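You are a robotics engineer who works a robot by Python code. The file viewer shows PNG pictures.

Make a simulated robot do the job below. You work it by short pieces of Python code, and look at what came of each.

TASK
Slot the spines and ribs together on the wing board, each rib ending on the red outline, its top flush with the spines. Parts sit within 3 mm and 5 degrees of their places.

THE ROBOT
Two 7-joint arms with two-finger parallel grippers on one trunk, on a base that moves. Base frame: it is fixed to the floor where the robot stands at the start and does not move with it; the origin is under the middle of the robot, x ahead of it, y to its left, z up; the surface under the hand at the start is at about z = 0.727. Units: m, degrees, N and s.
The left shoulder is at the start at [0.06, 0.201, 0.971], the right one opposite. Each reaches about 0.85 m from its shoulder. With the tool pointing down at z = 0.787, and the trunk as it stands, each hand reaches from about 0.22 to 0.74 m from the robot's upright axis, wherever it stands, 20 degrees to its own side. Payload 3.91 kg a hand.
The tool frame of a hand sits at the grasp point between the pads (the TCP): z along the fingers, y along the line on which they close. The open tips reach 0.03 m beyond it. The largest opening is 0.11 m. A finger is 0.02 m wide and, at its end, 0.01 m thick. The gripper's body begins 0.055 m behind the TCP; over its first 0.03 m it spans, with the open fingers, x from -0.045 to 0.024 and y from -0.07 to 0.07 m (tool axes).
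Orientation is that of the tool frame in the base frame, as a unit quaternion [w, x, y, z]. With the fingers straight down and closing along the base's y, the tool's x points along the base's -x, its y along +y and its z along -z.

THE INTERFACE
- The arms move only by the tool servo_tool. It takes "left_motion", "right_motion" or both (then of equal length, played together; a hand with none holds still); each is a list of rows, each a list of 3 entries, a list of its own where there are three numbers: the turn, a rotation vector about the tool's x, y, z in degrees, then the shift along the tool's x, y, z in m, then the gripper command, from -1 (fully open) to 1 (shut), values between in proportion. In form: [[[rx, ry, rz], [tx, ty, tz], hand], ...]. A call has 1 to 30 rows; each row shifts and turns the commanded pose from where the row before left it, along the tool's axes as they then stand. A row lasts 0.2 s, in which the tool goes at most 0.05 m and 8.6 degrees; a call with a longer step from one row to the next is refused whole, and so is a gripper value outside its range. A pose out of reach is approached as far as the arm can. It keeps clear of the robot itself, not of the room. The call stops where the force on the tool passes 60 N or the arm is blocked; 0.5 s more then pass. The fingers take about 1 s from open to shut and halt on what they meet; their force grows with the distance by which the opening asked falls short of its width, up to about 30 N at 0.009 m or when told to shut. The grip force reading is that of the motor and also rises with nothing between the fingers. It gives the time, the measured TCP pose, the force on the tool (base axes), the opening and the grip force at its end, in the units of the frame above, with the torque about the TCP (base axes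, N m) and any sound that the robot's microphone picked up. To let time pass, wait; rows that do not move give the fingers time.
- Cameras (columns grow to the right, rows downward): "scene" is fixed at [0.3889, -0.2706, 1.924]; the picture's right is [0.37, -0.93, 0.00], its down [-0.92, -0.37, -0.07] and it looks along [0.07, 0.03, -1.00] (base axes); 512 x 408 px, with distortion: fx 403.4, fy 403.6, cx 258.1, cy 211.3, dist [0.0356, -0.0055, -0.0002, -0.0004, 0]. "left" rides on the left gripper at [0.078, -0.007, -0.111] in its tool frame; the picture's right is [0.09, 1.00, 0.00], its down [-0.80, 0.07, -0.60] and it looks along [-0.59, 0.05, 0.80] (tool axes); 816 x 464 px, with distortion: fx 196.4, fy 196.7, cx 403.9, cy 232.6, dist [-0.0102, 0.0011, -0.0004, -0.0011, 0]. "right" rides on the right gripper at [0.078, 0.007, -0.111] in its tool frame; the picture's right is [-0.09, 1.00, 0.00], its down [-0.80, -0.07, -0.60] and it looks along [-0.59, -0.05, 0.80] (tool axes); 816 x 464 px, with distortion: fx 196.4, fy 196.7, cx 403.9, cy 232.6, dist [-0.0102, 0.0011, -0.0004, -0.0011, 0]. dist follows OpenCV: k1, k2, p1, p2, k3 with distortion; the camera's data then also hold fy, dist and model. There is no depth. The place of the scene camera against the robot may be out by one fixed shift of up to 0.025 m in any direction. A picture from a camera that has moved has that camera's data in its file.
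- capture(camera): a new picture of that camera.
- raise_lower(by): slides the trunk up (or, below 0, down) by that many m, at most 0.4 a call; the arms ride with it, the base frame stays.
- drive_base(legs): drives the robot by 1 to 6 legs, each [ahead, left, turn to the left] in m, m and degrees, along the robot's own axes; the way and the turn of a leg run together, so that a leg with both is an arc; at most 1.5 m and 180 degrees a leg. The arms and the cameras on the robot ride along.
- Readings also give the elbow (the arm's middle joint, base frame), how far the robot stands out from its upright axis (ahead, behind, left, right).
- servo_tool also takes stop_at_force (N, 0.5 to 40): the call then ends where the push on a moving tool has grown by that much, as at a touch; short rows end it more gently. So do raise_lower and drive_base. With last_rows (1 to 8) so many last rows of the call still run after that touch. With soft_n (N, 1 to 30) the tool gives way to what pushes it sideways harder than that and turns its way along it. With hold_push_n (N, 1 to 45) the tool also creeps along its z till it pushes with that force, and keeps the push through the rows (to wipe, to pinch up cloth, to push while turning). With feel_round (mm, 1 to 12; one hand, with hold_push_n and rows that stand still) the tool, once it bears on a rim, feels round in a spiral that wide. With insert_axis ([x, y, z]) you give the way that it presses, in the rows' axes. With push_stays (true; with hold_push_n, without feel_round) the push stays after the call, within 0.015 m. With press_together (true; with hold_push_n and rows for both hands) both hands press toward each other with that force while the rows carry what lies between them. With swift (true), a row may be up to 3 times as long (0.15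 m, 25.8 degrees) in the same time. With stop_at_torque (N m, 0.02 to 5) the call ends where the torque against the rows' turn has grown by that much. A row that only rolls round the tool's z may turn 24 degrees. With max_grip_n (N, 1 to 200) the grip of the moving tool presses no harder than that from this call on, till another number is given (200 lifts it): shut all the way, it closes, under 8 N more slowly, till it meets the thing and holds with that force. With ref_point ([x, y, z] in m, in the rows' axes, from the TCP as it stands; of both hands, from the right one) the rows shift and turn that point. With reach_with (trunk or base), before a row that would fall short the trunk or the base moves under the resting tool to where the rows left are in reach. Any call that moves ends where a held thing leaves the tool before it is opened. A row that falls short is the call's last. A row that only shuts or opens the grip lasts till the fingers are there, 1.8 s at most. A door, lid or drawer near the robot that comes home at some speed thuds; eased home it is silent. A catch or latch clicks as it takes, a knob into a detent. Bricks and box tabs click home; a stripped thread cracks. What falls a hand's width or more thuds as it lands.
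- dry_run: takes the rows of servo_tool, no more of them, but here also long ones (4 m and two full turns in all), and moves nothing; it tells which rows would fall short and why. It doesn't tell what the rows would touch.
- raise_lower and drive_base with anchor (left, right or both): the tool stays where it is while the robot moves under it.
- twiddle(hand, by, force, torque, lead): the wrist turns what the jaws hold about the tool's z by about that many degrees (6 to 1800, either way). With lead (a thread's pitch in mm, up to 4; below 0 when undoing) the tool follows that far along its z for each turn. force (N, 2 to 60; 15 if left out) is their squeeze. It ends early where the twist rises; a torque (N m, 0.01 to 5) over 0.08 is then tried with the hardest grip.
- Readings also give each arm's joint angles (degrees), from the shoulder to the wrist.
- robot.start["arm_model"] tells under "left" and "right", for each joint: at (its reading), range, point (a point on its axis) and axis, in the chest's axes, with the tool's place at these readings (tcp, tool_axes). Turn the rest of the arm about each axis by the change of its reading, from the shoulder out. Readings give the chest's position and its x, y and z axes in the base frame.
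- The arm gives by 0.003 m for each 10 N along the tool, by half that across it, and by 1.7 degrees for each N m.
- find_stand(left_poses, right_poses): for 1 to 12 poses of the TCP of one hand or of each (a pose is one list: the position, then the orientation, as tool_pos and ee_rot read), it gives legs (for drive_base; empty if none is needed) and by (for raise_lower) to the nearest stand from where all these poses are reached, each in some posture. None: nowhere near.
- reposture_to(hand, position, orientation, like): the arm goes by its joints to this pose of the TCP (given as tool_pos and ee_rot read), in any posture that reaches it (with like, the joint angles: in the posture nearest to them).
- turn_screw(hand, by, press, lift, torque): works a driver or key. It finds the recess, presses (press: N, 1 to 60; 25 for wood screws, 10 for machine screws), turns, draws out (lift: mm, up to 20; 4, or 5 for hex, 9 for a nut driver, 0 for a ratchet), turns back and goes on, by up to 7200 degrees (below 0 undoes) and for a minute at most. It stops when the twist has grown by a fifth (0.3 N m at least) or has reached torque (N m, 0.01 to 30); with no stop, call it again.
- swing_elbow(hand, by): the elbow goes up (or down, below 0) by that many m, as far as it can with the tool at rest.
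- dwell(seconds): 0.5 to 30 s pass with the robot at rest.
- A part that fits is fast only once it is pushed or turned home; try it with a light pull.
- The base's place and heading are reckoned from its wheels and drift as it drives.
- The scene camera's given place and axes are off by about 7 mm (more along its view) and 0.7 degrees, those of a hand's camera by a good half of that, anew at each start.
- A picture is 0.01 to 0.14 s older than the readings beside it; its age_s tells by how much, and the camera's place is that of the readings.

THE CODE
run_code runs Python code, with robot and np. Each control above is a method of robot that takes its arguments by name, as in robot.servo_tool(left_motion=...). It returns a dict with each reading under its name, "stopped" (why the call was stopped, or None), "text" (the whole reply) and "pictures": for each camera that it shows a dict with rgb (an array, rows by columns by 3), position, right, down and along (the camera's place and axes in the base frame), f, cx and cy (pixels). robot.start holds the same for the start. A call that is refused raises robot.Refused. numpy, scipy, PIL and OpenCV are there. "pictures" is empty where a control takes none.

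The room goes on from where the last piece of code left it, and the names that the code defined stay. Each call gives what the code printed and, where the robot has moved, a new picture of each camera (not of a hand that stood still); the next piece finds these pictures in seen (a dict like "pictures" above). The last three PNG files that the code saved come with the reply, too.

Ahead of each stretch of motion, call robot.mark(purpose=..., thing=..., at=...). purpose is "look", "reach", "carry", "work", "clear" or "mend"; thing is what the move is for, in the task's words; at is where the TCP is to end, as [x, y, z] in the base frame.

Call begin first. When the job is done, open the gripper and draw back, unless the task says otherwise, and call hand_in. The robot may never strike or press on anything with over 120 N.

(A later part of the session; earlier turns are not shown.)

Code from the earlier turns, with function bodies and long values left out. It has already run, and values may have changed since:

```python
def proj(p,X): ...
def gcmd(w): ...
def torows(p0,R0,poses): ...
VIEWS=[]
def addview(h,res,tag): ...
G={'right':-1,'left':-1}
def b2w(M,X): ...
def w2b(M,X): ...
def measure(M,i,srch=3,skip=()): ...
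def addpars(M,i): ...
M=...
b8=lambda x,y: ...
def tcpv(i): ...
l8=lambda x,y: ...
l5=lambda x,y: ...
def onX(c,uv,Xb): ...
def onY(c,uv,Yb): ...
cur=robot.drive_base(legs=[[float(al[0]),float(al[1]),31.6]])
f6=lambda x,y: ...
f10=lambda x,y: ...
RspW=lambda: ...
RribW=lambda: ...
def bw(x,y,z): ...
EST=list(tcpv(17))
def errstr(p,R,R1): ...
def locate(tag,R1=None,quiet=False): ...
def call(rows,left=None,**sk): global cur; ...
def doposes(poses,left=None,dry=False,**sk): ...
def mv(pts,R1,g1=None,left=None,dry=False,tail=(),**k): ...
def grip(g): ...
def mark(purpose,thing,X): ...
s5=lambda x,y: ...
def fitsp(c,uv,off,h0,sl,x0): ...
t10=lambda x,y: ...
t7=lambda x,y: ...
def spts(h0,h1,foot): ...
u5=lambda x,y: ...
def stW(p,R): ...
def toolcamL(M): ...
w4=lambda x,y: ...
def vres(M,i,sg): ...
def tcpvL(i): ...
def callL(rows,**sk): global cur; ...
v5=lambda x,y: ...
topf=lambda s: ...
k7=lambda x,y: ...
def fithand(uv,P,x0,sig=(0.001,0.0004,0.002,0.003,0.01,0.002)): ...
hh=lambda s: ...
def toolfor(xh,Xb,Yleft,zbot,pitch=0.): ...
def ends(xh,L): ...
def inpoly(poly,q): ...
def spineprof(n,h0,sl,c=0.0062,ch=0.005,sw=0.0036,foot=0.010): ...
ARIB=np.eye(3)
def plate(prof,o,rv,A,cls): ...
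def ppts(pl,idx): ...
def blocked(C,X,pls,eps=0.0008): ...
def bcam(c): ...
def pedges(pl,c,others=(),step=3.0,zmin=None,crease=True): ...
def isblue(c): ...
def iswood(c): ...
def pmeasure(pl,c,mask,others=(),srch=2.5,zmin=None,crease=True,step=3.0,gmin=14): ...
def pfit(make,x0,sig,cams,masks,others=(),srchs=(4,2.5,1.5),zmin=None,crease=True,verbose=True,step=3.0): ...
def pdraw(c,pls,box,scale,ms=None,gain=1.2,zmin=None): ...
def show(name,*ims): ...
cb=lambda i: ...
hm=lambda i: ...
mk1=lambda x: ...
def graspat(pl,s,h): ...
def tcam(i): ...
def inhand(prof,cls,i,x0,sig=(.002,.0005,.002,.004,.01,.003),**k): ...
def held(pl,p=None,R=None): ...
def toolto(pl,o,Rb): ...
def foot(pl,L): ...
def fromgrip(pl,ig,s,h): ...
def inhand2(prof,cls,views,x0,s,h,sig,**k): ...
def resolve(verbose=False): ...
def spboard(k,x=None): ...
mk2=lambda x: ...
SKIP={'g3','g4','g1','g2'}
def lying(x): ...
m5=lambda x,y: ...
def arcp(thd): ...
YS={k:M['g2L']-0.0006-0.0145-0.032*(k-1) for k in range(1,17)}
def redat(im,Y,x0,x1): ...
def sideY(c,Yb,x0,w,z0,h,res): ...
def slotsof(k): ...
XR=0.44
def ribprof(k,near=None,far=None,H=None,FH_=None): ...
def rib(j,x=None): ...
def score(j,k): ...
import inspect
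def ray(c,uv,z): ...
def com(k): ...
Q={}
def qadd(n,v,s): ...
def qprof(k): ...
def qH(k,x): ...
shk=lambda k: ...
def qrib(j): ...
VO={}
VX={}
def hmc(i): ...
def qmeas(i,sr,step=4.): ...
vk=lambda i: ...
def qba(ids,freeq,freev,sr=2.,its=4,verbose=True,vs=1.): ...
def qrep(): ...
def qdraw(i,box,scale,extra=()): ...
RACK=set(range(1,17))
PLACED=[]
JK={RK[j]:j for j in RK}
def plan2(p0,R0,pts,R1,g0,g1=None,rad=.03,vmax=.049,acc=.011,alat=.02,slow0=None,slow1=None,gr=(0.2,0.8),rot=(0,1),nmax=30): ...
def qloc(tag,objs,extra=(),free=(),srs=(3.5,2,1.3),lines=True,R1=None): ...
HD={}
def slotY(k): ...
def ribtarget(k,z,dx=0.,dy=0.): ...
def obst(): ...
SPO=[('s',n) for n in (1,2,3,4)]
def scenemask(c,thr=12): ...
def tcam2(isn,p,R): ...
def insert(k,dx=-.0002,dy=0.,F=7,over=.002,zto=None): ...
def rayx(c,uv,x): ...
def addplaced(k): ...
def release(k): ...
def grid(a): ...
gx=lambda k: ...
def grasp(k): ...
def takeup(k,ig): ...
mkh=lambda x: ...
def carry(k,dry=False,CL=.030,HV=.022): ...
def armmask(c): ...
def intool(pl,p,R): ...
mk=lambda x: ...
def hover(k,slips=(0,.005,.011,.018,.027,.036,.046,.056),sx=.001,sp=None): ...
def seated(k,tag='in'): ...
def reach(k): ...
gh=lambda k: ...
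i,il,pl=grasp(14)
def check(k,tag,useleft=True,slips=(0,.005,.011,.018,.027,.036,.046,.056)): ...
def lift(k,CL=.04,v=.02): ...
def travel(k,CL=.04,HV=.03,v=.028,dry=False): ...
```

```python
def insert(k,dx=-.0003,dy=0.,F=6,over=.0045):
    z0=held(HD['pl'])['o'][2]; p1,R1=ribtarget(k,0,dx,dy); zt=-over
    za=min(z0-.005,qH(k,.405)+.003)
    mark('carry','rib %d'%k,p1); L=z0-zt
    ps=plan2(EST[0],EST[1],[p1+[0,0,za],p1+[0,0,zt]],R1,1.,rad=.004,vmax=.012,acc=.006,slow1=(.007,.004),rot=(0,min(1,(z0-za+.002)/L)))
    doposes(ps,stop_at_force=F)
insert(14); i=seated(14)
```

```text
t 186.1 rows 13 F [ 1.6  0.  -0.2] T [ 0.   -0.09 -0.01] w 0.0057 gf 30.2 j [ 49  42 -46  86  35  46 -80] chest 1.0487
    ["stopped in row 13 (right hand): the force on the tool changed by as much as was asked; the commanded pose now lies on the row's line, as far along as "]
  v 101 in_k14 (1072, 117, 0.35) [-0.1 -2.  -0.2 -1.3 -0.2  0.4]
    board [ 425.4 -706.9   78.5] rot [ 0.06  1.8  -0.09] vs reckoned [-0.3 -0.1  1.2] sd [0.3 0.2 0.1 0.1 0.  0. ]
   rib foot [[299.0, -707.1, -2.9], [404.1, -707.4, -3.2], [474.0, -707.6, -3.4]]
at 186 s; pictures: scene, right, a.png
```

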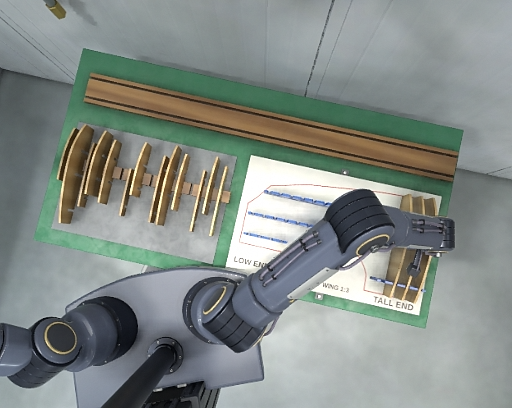

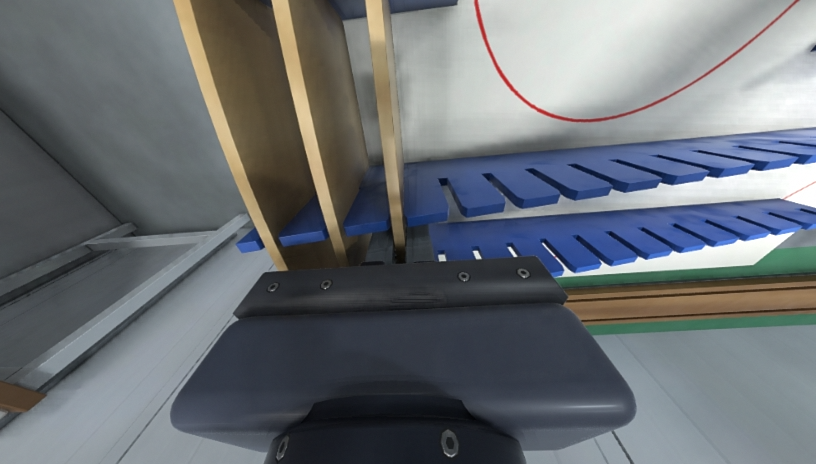

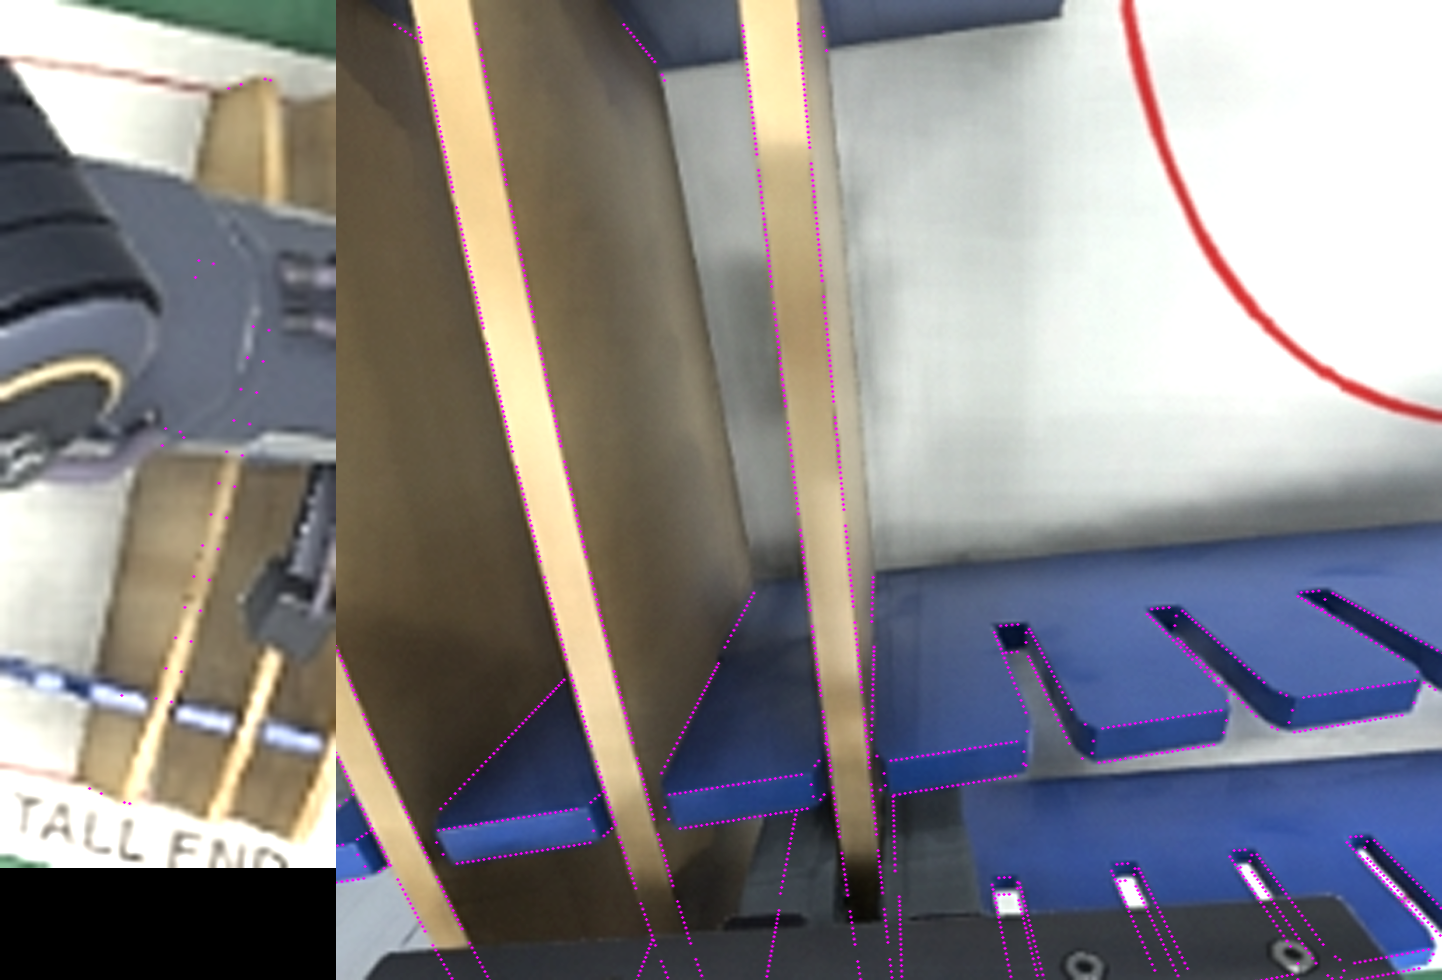

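```python
release(14)
def reach(k,dry=False):
    j=JK[k]; pl=qrib(j); X=gx(k); top_=Q['rkZ']+qH(k,X); p0=w2b(M,EST[0])
    tgt=bw(X,pl['o'][1],top_+.032+.012)
    z1=qH(k+1,.435)+.032+.018; z2=top_+.032+.028
    ps=plan2(EST[0],EST[1],[bw(p0[0],p0[1],z1),bw(X,pl['o'][1],z2),tgt],RribW(),G['right'],gcmd(.017),rad=[.016,.03],slow0=(.01,.015),gr=(.2,.6),rot=(.15,.7))
    r=robot.dry_run(right_motion=torows(EST[0],EST[1],ps[:29]+[(bw(X,pl['o'][1],Q['rkZ']+gh(k)),RribW(),0)])); tx=r['text']
    if dry: print(len(ps),tx); return
    assert tx.startswith('every row'),tx
    mark('reach','rib %d'%k,tgt); doposes(ps)
    i=qloc('hover_r%d'%k,[('r',a) for a in RACK]+(SPO if pl['o'][1]<0.06 or len(RACK)<6 else []),srs=(4.5,2.5,1.3))
    mk=lambda x:plate(qprof(k),x[:3],x[3:],ARIB,'wood'); x0=np.r_[pl['o'],Q['l%d'%j],0,Q['rkpsi']+Q['w%d'%j]]
    x,_,ms=pfit(mk,x0,[.0005,.002,.0005,.02,.002,.01],[cb(i)],[hmc(i)],[qrib(a) for a in RACK if a!=j],srchs=(3,1.5),zmin=-.003,verbose=False)
    d=x-x0; off=d[1]-d[3]*qH(k,X); print('   rib top off by %.1f mm'%(off*1e3),len(ms[0][0])); assert abs(off)<.002 and len(ms[0][0])>40; return i
reach(13,dry=True)
print(cur['right_elbow'],cur['left_elbow'],[ (j['range']) for j in robot.start['arm_model']['right']['joints']] if 'joints' in robot.start['arm_model']['right'] else robot.start['arm_model']['right'])
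```

```text
t 186.8 rows 1 F [ 0.7 -0.9 -0.5] T [ 0.   -0.04 -0.02] w 0.0126 gf 0.0 j [ 49  42 -46  86  35  46 -80] chest 1.0488
27 every row is in reach
[0.4687, -0.412, 1.2254] [0.0331, 0.2714, 1.3192] {'at': [-1.96, -0.51, 3.77, 104.73, -20.34, 78.57, 10.29], 'range': [[-129.0, 129.0], [-84.0, 118.0], [-147.0, 147.0], [2.0, 152.0], [-164.0, 164.0], [-115.0, 115.0], [-172.0, 172.0]], 'point': [[0.0587, -0.1458, -0.1508], [0.0585, -0.201, 0.0004], [0.0574, -0.2357, 0.0957], [0.055, -0.3168, 0.3179], [0.1513, -0.2993, 0.2983], [0.356, -0.2622, 0.2567], [0.3562, -0.2622, 0.1867]], 'axis': [[0.0015, 0.3425, -0.9395], [-0.0347, 0.939, 0.3422], [-0.0103, -0.3427, 0.9394], [-0.1004, 0.935, 0.34], [0.9649, 0.175, -0.1961], [-0.1786, 0.9839, -0.0008], [0.0022, -0.0004, -1.0]], 'slides': [False, False, False, False, False, False, False], 'tcp': [0.3565, -0.2623, 0.0517], 'tool_axes': [[-1.0, 0.0, -0.0022], [0.0, 1.0, -0.0004], [0.0022, -0.0004, -1.0]]}
at 187 s; pictures: scene, right
```

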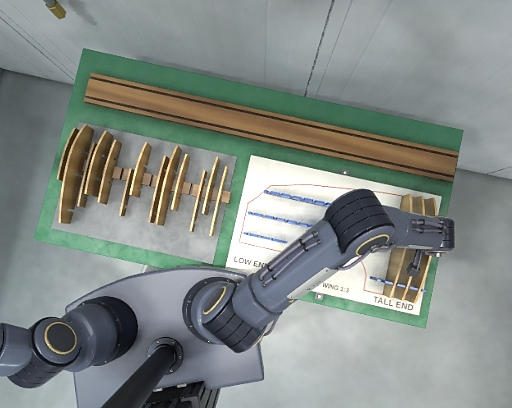

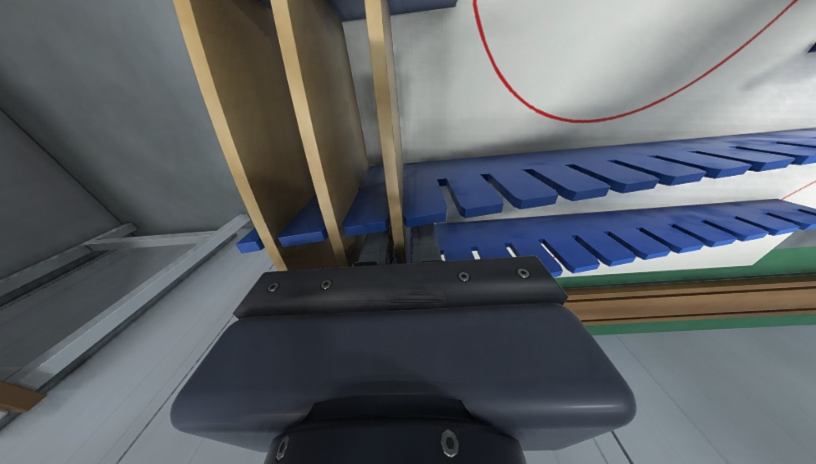

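```python
src=inspect.getsource(reach).replace("+.032+.018;","+.032+.022;"); exec(src)
i=reach(13)
i,il,pl=grasp(13)
assert 0.004<cur['right_gripper_width']<0.007 and not cur['stopped']
lift(13)
if not cur['stopped']: check(13,'lift')
```

```text
t 193.4 rows 27 F [0.4 0.5 0.3] T [-0.02 -0.01  0.01] w 0.017 gf 0.1 j [-57  89 -49  44  37  72  51] chest 1.0516
  v 103 hover_r13 (950, 28, 0.18) [-0.2 -0.   0.1  1.5  0.  -1.5]
    board [421.3 237.2 129.1] rot [-0.16 -0.1   0.38] vs reckoned [-3.7  1.5  2.4] sd [0.5 0.4 0.2 0.1 0.1 0.1]
   rib top off by 0.0 mm 129
t 195.8 rows 7 F [ 0.7 -0.3 -0.1] T [-0.02  0.06  0.02] w 0.0058 gf 30.0 j [-55  96 -48  42  40  66  51] chest 1.0493
  v 104 grip_r13 (856, 0, 0.24) [ 1.5 -3.5 -0.5  2.3 -0.7 -0.2]
    board [424.4 236.   49.7] rot [ 0.14  0.08 -0.12] vs reckoned [-0.6  0.2 -1.1] sd [0.5 0.3 0.3 0.  0.1 0.1]
   rib in rack, off by [ 0.1  0.3 -0.2  4.6  0.3 -0.4] sdx 0.4 [124, 57]
   in hand [-0.5 -0.1 -2.1  4.2 -1.5 -0.6]
t 197.9 rows 10 F [ 0.1 -0.6  0.6] T [-0.02  0.01  0.02] w 0.0 gf 23.3 j [-57  86 -49  44  36  75  52] chest 1.0493
    ['stopped in row 9 (right hand): the held thing left the tool; the commanded pose is now the measured one']
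at 198 s; pictures: scene, right
```

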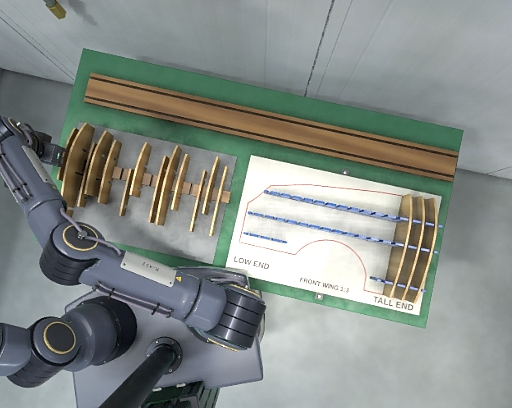

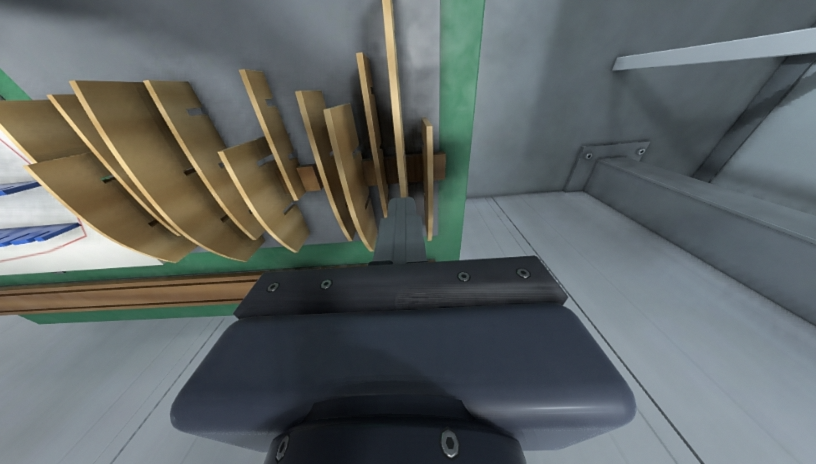

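```python
def refit_rack(k,tag):
    j=JK[k]; RACK.add(j); pl=qrib(j); oth=[('r',a) for a in RACK if a!=j]
    addview('right',cur,tag); i=len(VIEWS)-1; addpars(M,i); VO[i]=oth+SPO; VX[i]=[pl]
    addview('left',cur,tag); il=len(VIEWS)-1; addpars(M,il); VO[il]=oth; VX[il]=[pl]
    for n in (i,il):
        for sr in (4,2.5,1.3): measure(M,n,max(sr,2.5),skip=SKIP); qmeas(n,sr); qba([n],[],[n],sr,verbose=sr<1.5)
    EST[:]=tcpv(i); print(errstr(*EST,RribW()))
    mk=lambda x:plate(qprof(k),x[:3],x[3:],ARIB,'wood'); x0=np.r_[pl['o'],0,0,0]
    x,s_,ms=pfit(mk,x0,[.005,.002,.004,.03,.03,.01],[cb(i),cb(il)],[hmc(i),hmc(il)],[qrib(a) for a in RACK if a!=j],srchs=(4,2.5,1.5,1.2),zmin=-.003)
    print('   off by',((x-x0)*1e3).round(1))
    show('a.png',qdraw(i,(250,0,566,280),2.5,[mk(x)]),qdraw(il,(60,20,340,260),3,[mk(x)])); return x-x0
d=refit_rack(13,'dropped_r13')
```

```text
v 106 dropped_r13 (943, 36, 0.16) [-0.5 -0.1 -0.4  1.6 -0.2 -0.5]
  v 107 dropped_r13 (422, 6, 0.15) [-0.4 -1.1 -0.1  1.5  0.1 -0.3]
board [424.8 236.2 155.6] rot [ 0.14  0.03 -0.08]
fit [444.6 234.7 -16.7 -11.2   1.9  -7.3] sd [0.3 0.4 0.3 3.4 3.3 1.2] n [115, 81] mad px 0.19
   off by [  4.7  -1.   -0.1 -11.2   1.9  -7.3]
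at 198 s; pictures: a.png
```

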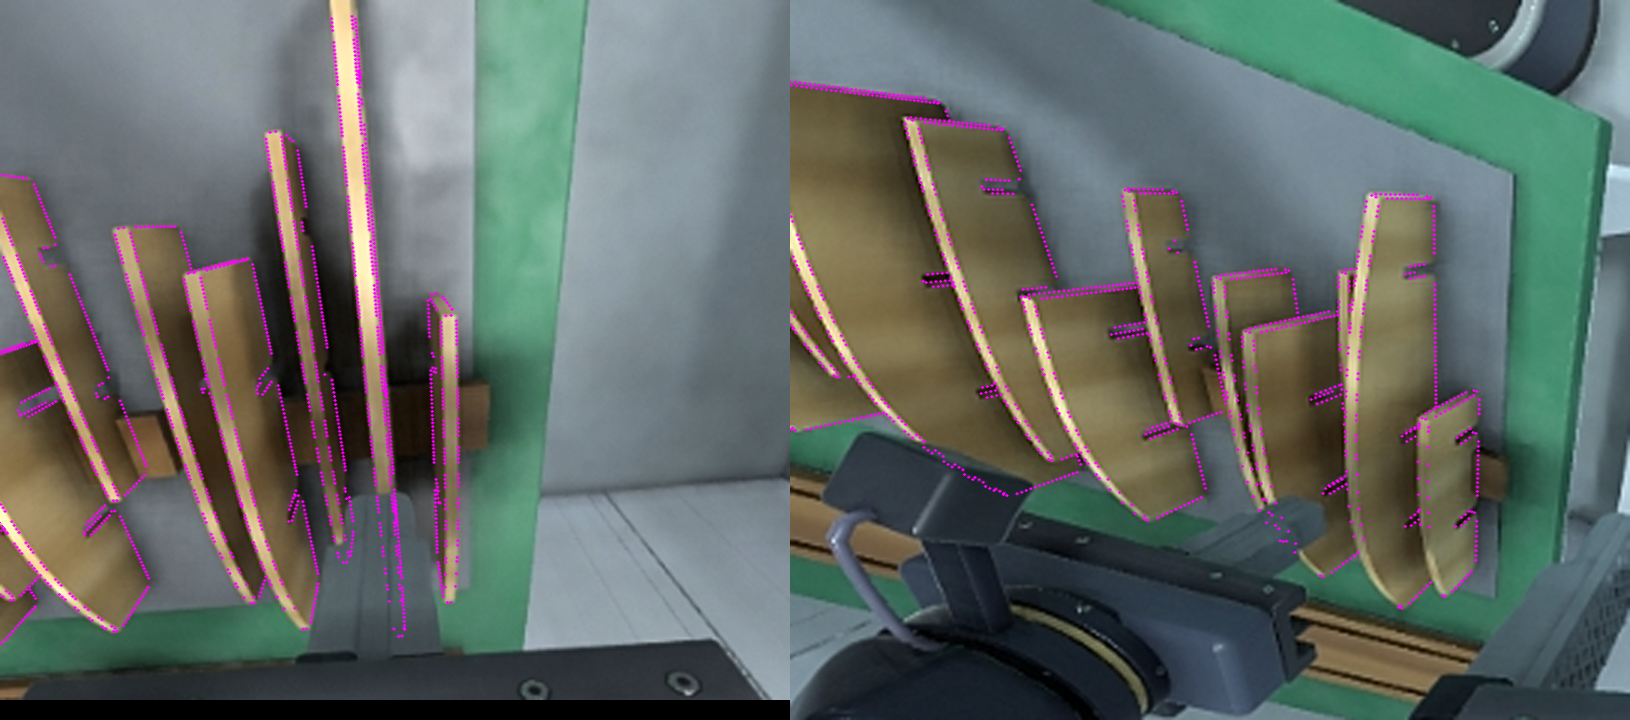

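```python
j=2
Q['x2']+=d[0]; Q['y2']+=d[1]*.6; Q['l2']=d[3]*.6; Q['w2']=d[5]*.8
def grasp(k,why='reach',pre=False):
    j=JK[k]; pl=qrib(j); X=gx(k)+Q['x%d'%j]; h=gh(k)
    tgt=bw(X,pl['o'][1]-Q['l%d'%j]*h,pl['o'][2]+h)
    mark(why,'rib %d'%k,tgt)
    if pre:
        top_=pl['o'][2]+qH(k,gx(k))+.032+.008; a=(w2b(M,EST[0])[2]-top_)/(EST[0][2]-tgt[2])
        ps=plan2(EST[0],EST[1],[bw(*w2b(M,tgt)[:2],top_),tgt],RribW(),gcmd(.017),rad=.01,vmax=.02,acc=.005,rot=(0,max(a,.1)))
    else: ps=plan2(EST[0],EST[1],[tgt+[0,0,(EST[0][2]-tgt[2])*.8],tgt],RribW(),G['right'],rad=.008,vmax=.022,rot=(0,.3))
    doposes(ps+[(ps[-1][0],ps[-1][1],1.)])
    oth=[('r',a) for a in RACK if a!=j]; sp=SPO if pl['o'][1]<0.06 or len(RACK)<6 else []
    i=qloc('grip_r%d'%k,oth+sp,extra=[pl],srs=(4,2.5,1.3))
    addview('left',cur,'grip_r%d'%k); il=len(VIEWS)-1; addpars(M,il); VO[il]=oth; VX[il]=[pl]
    if oth:
        for sr in (3,2,1.3): measure(M,il,2.5,skip=SKIP); qmeas(il,sr); qba([il],[],[il],sr,verbose=False)
    mk=lambda x:plate(qprof(k),x[:3],x[3:],ARIB,'wood'); x0=np.r_[pl['o'],Q['l%d'%j],0,Q['rkpsi']+Q['w%d'%j]]
    x,s_,ms=pfit(mk,x0,[.002,.002,.0005,.02,.002,.01],[cb(i),cb(il)],[hmc(i),hmc(il)],[qrib(a) for a in RACK if a!=j],srchs=(3,1.5),zmin=-.003,verbose=False)
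    print('   rib in rack, off by',((x-x0)*1e3).round(1),'sdx %.1f'%(s_[0]*1e3),[len(m[0]) for m in ms])
    takeup(k,i); assert 0.004<cur['right_gripper_width']<0.007 and not cur['stopped']; return i,il,pl
i,il,pl=grasp(13,'mend',pre=True)
lift(13)
if not cur['stopped']: check(13,'lift')
```

```text
t 200.7 rows 10 F [0.3 0.6 0.9] T [0.03 0.05 0.01] w 0.0059 gf 29.8 j [-53  96 -45  41  36  66  52] chest 1.0493
  v 108 grip_r13 (881, 0, 0.24) [ 2.5 -2.6  0.2  1.9  0.2  0. ]
    board [429.1 235.4  51. ] rot [-0.    0.21 -0.1 ] vs reckoned [-0.5 -0.1  0.3] sd [0.4 0.3 0.3 0.  0.1 0.1]
   rib in rack, off by [ 1.3  1.1  0.1 14.3  1.1  5.5] sdx 0.3 [123, 61]
   in hand [-0.5  0.2 -0.7  6.7 -3.7  4.2]
t 203.2 rows 10 F [-0.1  0.3 -1.1] T [ 0.01 -0.01  0.  ] w 0.0059 gf 30.3 j [-57  84 -48  42  34  78  52] chest 1.0497
  v 110 lift_r13 (765, 56, 0.18) [ 0.4 -1.3 -0.3  0.   0.1 -1.5]
    board [428.4 235.7 185.8] rot [-0.02  0.08 -0.06] vs reckoned [-0.7  0.3  0.3] sd [0.6 0.3 0.2 0.1 0.2 0.1]
    slip [ 0.4  0.2  0.5 -0.2  0.8 -0.5] sd [0.2 0.1 1.8] [ 94. 136.] 0
    slip [ 0.2  0.2  0.5  0.   1.8 -0.1] sd [0.2 0.1 1.7] [ 94. 136.] 0.005
at 203 s; pictures: scene, right, b.png
```

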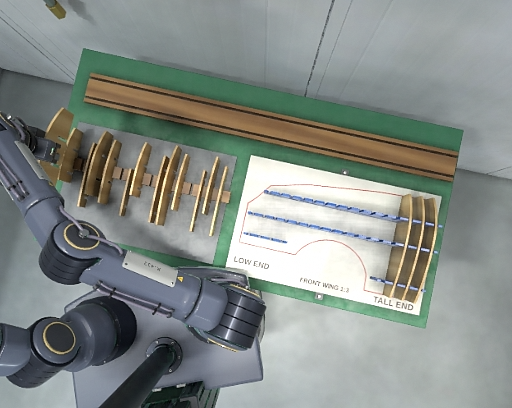

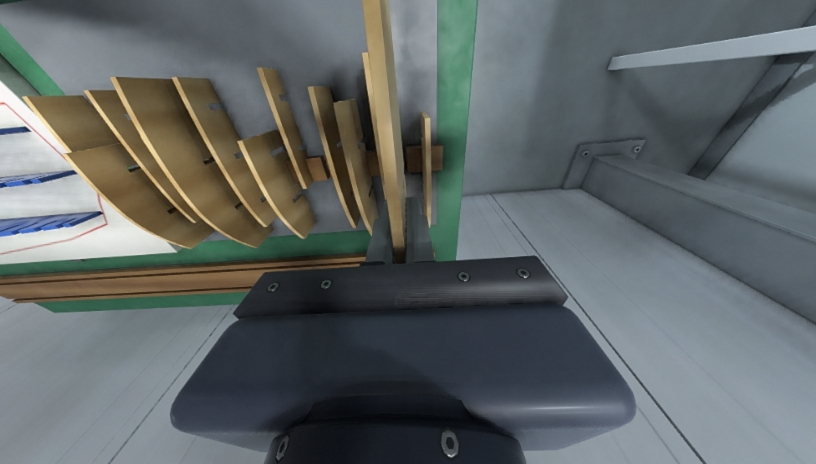

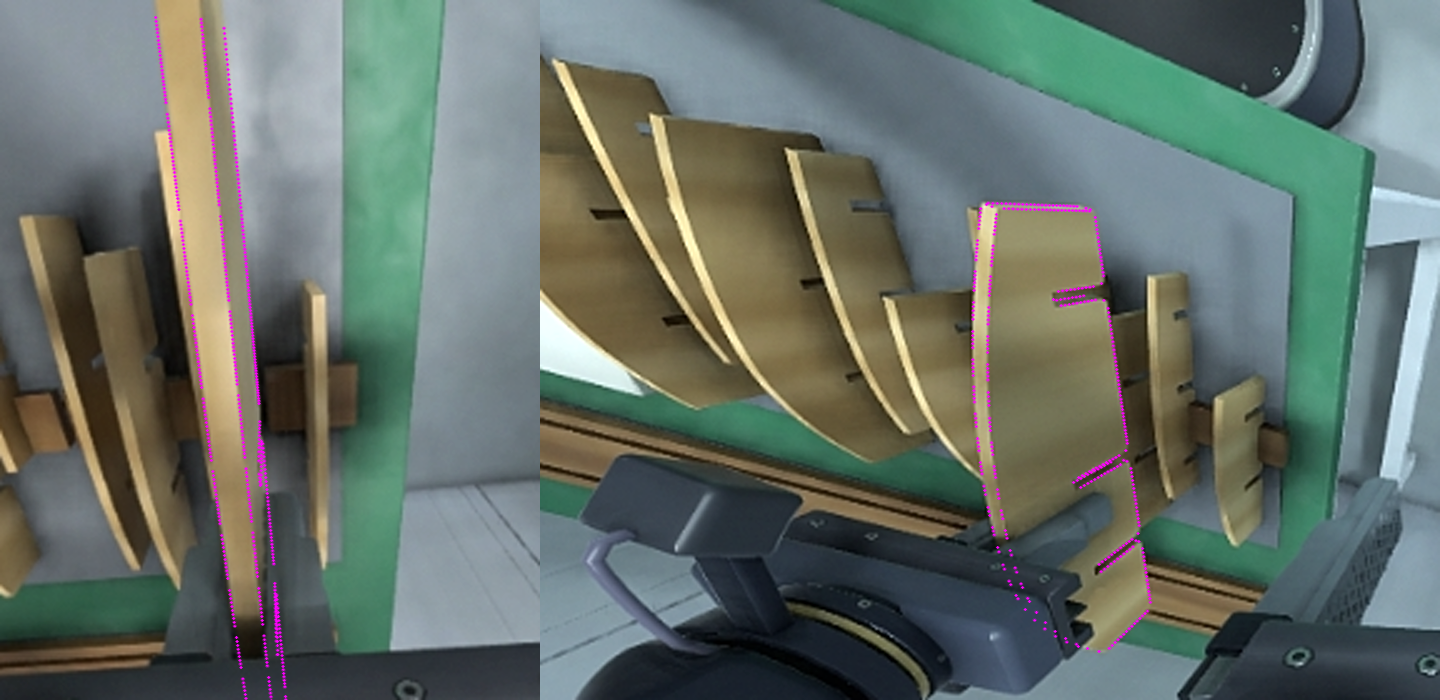

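```python
HD['x0']=HD['x0']+[.0003,0,0,0,0,0]; HD['pl']=mkh(HD['x0'])
travel(13)
if not cur['stopped']: hover(13)
```

```text
rows 30 v 0.037 least clearance 28.3 mm
t 210.1 rows 30 F [-0.2 -0.1 -1. ] T [-0.01 -0.05 -0.01] w 0.0059 gf 30.3 j [ 34  27 -57  91  25  55 -73] chest 1.0498
  v 112 hover_k13 (1025, 173, 0.21) [-0.4  0.   1.4 -0.6 -0.8 -0.2]
    board [ 426.7 -677.3  193.1] rot [ 0.06  0.07 -0.09] vs reckoned [ 1.9 -2.3 -2.5] sd [0.5 0.2 0.2 0.1 0.1 0.1]
    {'sy1': -0.6, 'sy2': -0.5, 'sy3': 0.3, 'sy4': -0.4, 'sl1': -12.0, 'sl2': -7.8, 'sl3': -3.4, 'sl4': -15.9, 'px15': 0.0, 'py15': -0.3, 'pz15': 0.4, 'pl15': 5.1, 'pp15': 0.6, 'pw15': 0.7, 'px14': 0.1, 'py14': 0.0, 'pz14': -0.5, 'pl14': 5.2, 'pp14': -1.0, 'pw14': -0.7}
    slip [ -0.3  -0.2   9.2  -0.6 -21.5   0.3] sd [0.4 0.6 6.9] [63. 39.] 0.018
    slip [ -0.5  -0.2   9.1  -0.4 -16.4   1. ] sd [0.5 0.5 6.9] [63. 39.] 0.011
    slip [ -0.5  -0.1   8.9  -0.8 -19.    0.5] sd [0.5 0.5 6.9] [63. 38.] 0
   rib foot [[303.6, -677.4, 113.2], [408.7, -677.6, 115.7], [478.6, -677.8, 117.4]] slots [[299.8, -675.0], [404.9, -675.0], [474.8, -675.1]]
at 210 s; pictures: scene, right, a.png
```

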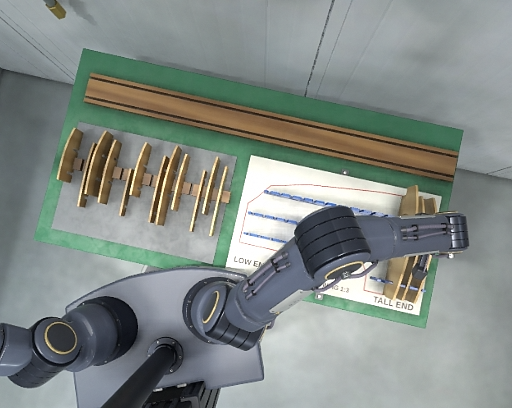

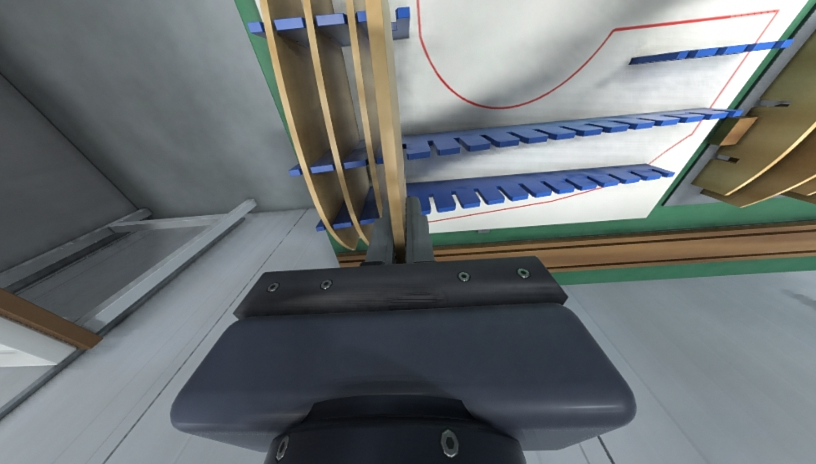

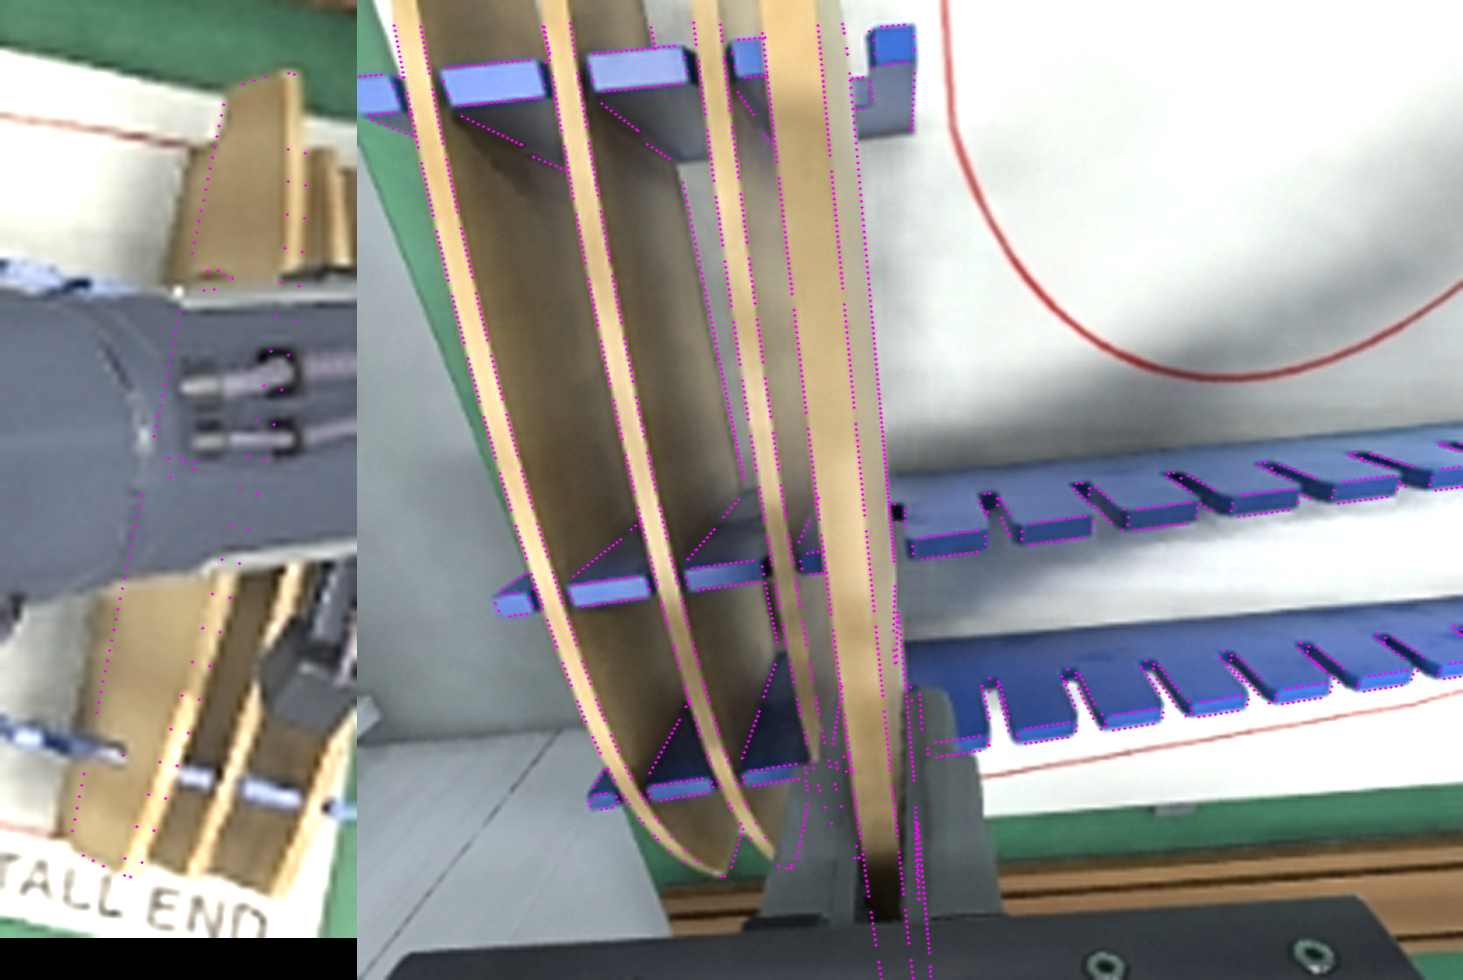

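```python
insert(13,over=.006); i=seated(13)
print('true slide %.1f mm'%((w2b(M,EST[0])[2]-(w2b(M,tcpv(HD['ig'])[0])[2]-Q['rkZ']))*1e3))
```

```text
t 215.9 rows 13 F [ 1.   0.6 -0.5] T [-0.   -0.06  0.03] w 0.0059 gf 30.0 j [ 45  41 -46  93  36  42 -80] chest 1.0501
    ["stopped in row 13 (right hand): the force on the tool changed by as much as was asked; the commanded pose now lies on the row's line, as far along as "]
  v 114 in_k13 (1230, 117, 0.35) [ 0.3 -1.  -0.9  0.7  1.3 -0.7]
    board [ 424.4 -675.1   72.9] rot [-0.01  1.32 -0.1 ] vs reckoned [-0.  -0.6  2. ] sd [0.3 0.2 0.1 0.  0.  0. ]
   rib foot [[299.7, -675.3, -4.3], [404.8, -675.6, -4.1], [474.7, -675.7, -3.9]]
true slide 5.2 mm
at 216 s; pictures: scene, right, a.png
```

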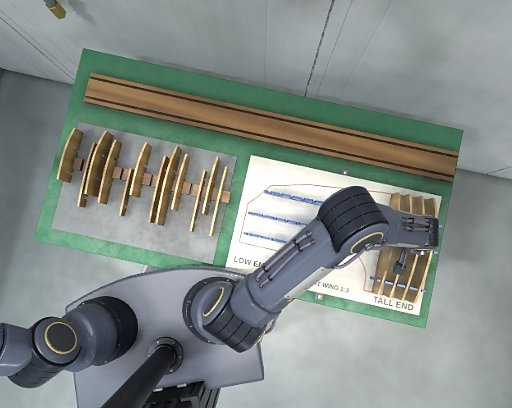

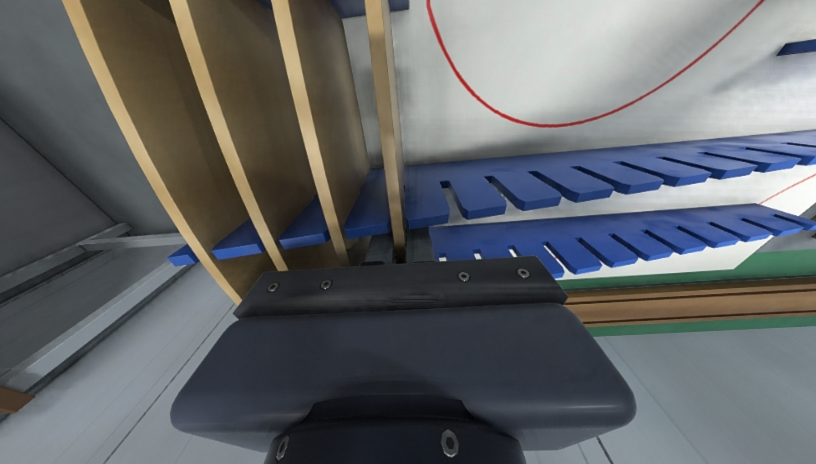

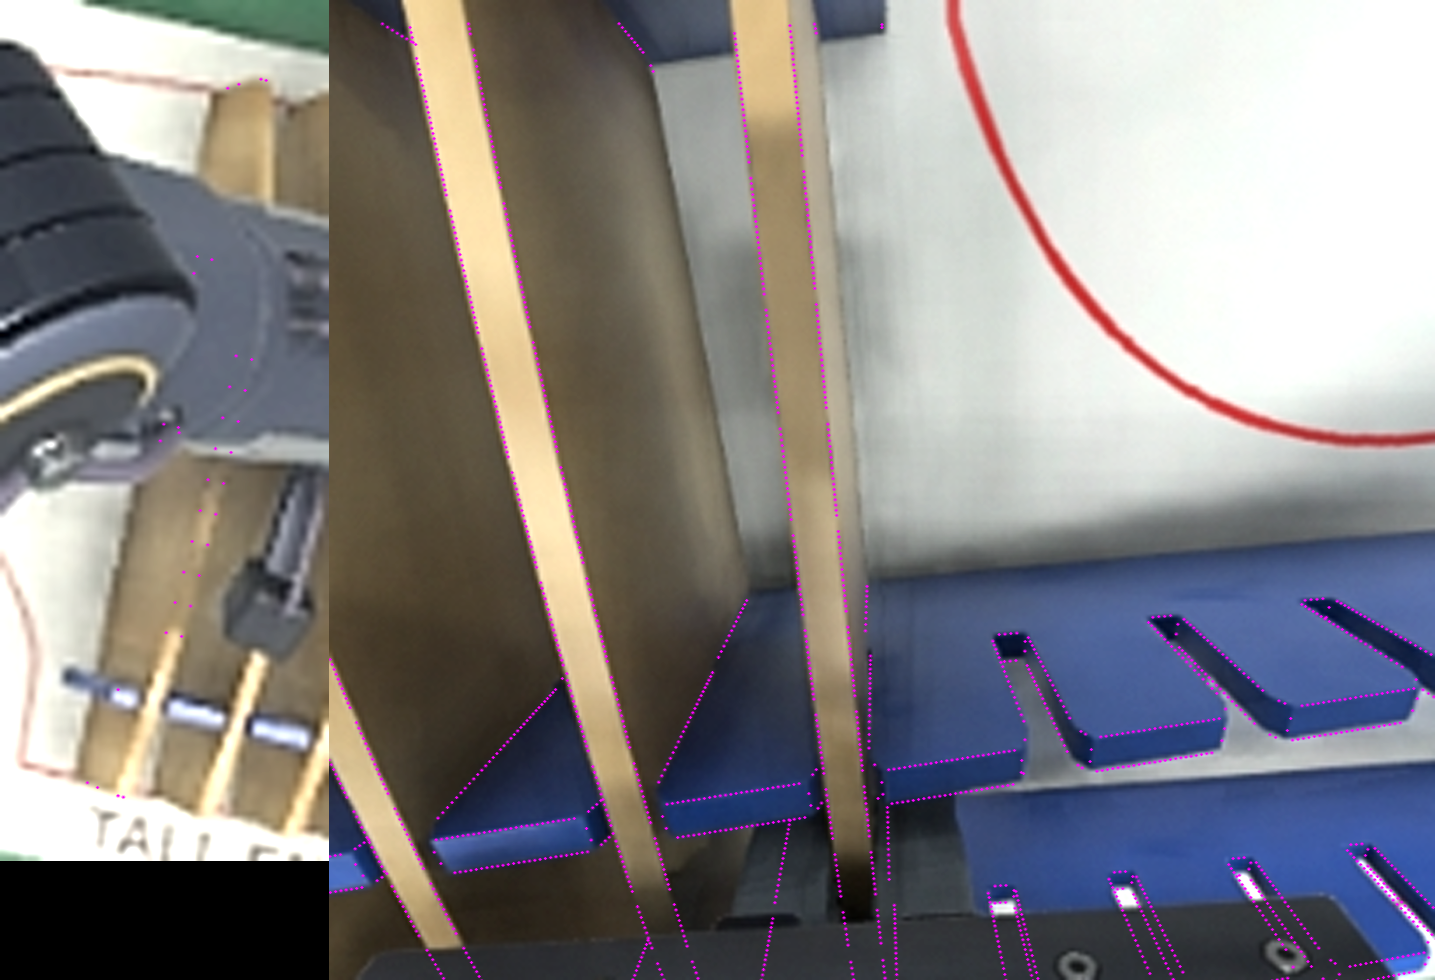

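```python
def fetch(k):
    release(k+1); reach(k); grasp(k); lift(k)
    if cur['stopped']: return False
    check(k,'lift'); sl=HD['chk']-HD['x0']
    return abs(sl[2])<.003 and abs(sl[0])<.0015
ok=fetch(12); print(ok)
if ok:
    travel(12)
    if not cur['stopped']: hover(12)
```

```text
t 216.6 rows 1 F [-1.1 -0.5  0.4] T [0.02 0.05 0.  ] w 0.0127 gf 0.2 j [ 45  40 -46  93  36  42 -80] chest 1.0501
t 221.7 rows 21 F [ 0.1 -0.7  0.6] T [0.01 0.03 0.  ] w 0.0168 gf 0.1 j [-61  62 -51 109  41  41  13] chest 1.049
  v 116 hover_r12 (1562, 154, 0.22) [-0.9  0.3  0.4  1.2 -1.  -0.4]
    board [424.8 -32.7 123.2] rot [0.17 0.18 0.03] vs reckoned [-2.8  2.4  1.5] sd [0.3 0.1 0.1 0.  0.1 0. ]
   rib top off by 0.0 mm 111
t 224.0 rows 7 F [-0.8  3.2  0.1] T [ 0.12 -0.    0.02] w 0.0055 gf 29.9 j [-53  71 -43 107  49  31   6] chest 1.0505
  v 117 grip_r12 (1250, 104, 0.29) [-0.5  0.4  1.1  0.3  1.   0.7]
    board [427.7 -35.2  44.9] rot [-0.19  0.11  0.05] vs reckoned [ 0.1 -0.3 -0.8] sd [0.2 0.1 0.1 0.  0.  0. ]
   rib in rack, off by [ 0.1 -0.8 -0.  -3.7  0.4 -1.2] sdx 0.1 [123, 89]
   in hand [ 0.1  0.3 -1.8 -0.5 -1.9  0.9]
t 226.3 rows 10 F [ 0.1  0.2 -0.1] T [ 0.01 -0.02  0.01] w 0.0055 gf 29.7 j [-66  57 -57 108  37  48  16] chest 1.0505
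  v 119 lift_r12 (1449, 168, 0.24) [ 0.1 -0.9  0.   0.3 -0.5 -0.9]
    board [427.1 -36.  169.6] rot [-0.18  0.11  0.03] vs reckoned [-0.6 -0.8  0.2] sd [0.4 0.1 0.1 0.1 0.1 0.1]
    slip [-0.   0.4  0.2  1.  -0.6 -1. ] sd [0.1 0.1 1.2] [128.  99.] 0
    slip [ 0.1  0.4  0.4  1.  -1.3 -1.2] sd [0.1 0.1 1.9] [124.  80.] 0.005
True
   rows 26 v 0.028 least clearance 27.9 mm
t 232.6 rows 26 F [-0.1 -0.8 -0.4] T [ 0.   -0.03  0.02] w 0.0055 gf 30.1 j [ 27  25 -59  98  24  50 -70] chest 1.0495
  v 121 hover_k12 (1179, 178, 0.19) [-2.1 -0.5  1.  -0.7 -0.8 -0.3]
    board [ 428.9 -643.   183.2] rot [-0.12  0.16 -0.02] vs reckoned [ 1.3 -0.2 -1.2] sd [0.5 0.2 0.2 0.1 0.1 0.1]
    {'sy1': -0.6, 'sy2': -0.4, 'sy3': 0.4, 'sy4': -0.5, 'sl1': -10.9, 'sl2': -10.4, 'sl3': -5.1, 'sl4': -22.5, 'px14': 0.0, 'py14': -0.1, 'pz14': -0.0, 'pl14': 3.1, 'pp14': -0.8, 'pw14': -0.3, 'px13': 0.2, 'py13': -0.0, 'pz13': -0.6, 'pl13': 5.3, 'pp13': -1.7, 'pw13': -1.2}
    slip [ 0.  -0.1  3.1 -0.2  0.5 -0.2] sd [0.4 0.5 3.5] [59. 29.] 0.005
    slip [-0.1 -0.1  3.7 -0.7  0.5 -0.3] sd [0.4 0.5 3.6] [58. 29.] 0.011
    slip [-0.  -0.1  3.3 -0.8  0.1 -0.5] sd [0.4 0.5 3.6] [57. 29.] 0
   rib foot [[406.1, -643.5, 118.6], [476.0, -643.5, 118.5]] slots [[404.9, -642.9], [474.8, -643.1]]
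at 233 s; pictures: scene, right, b.png, a.png
```

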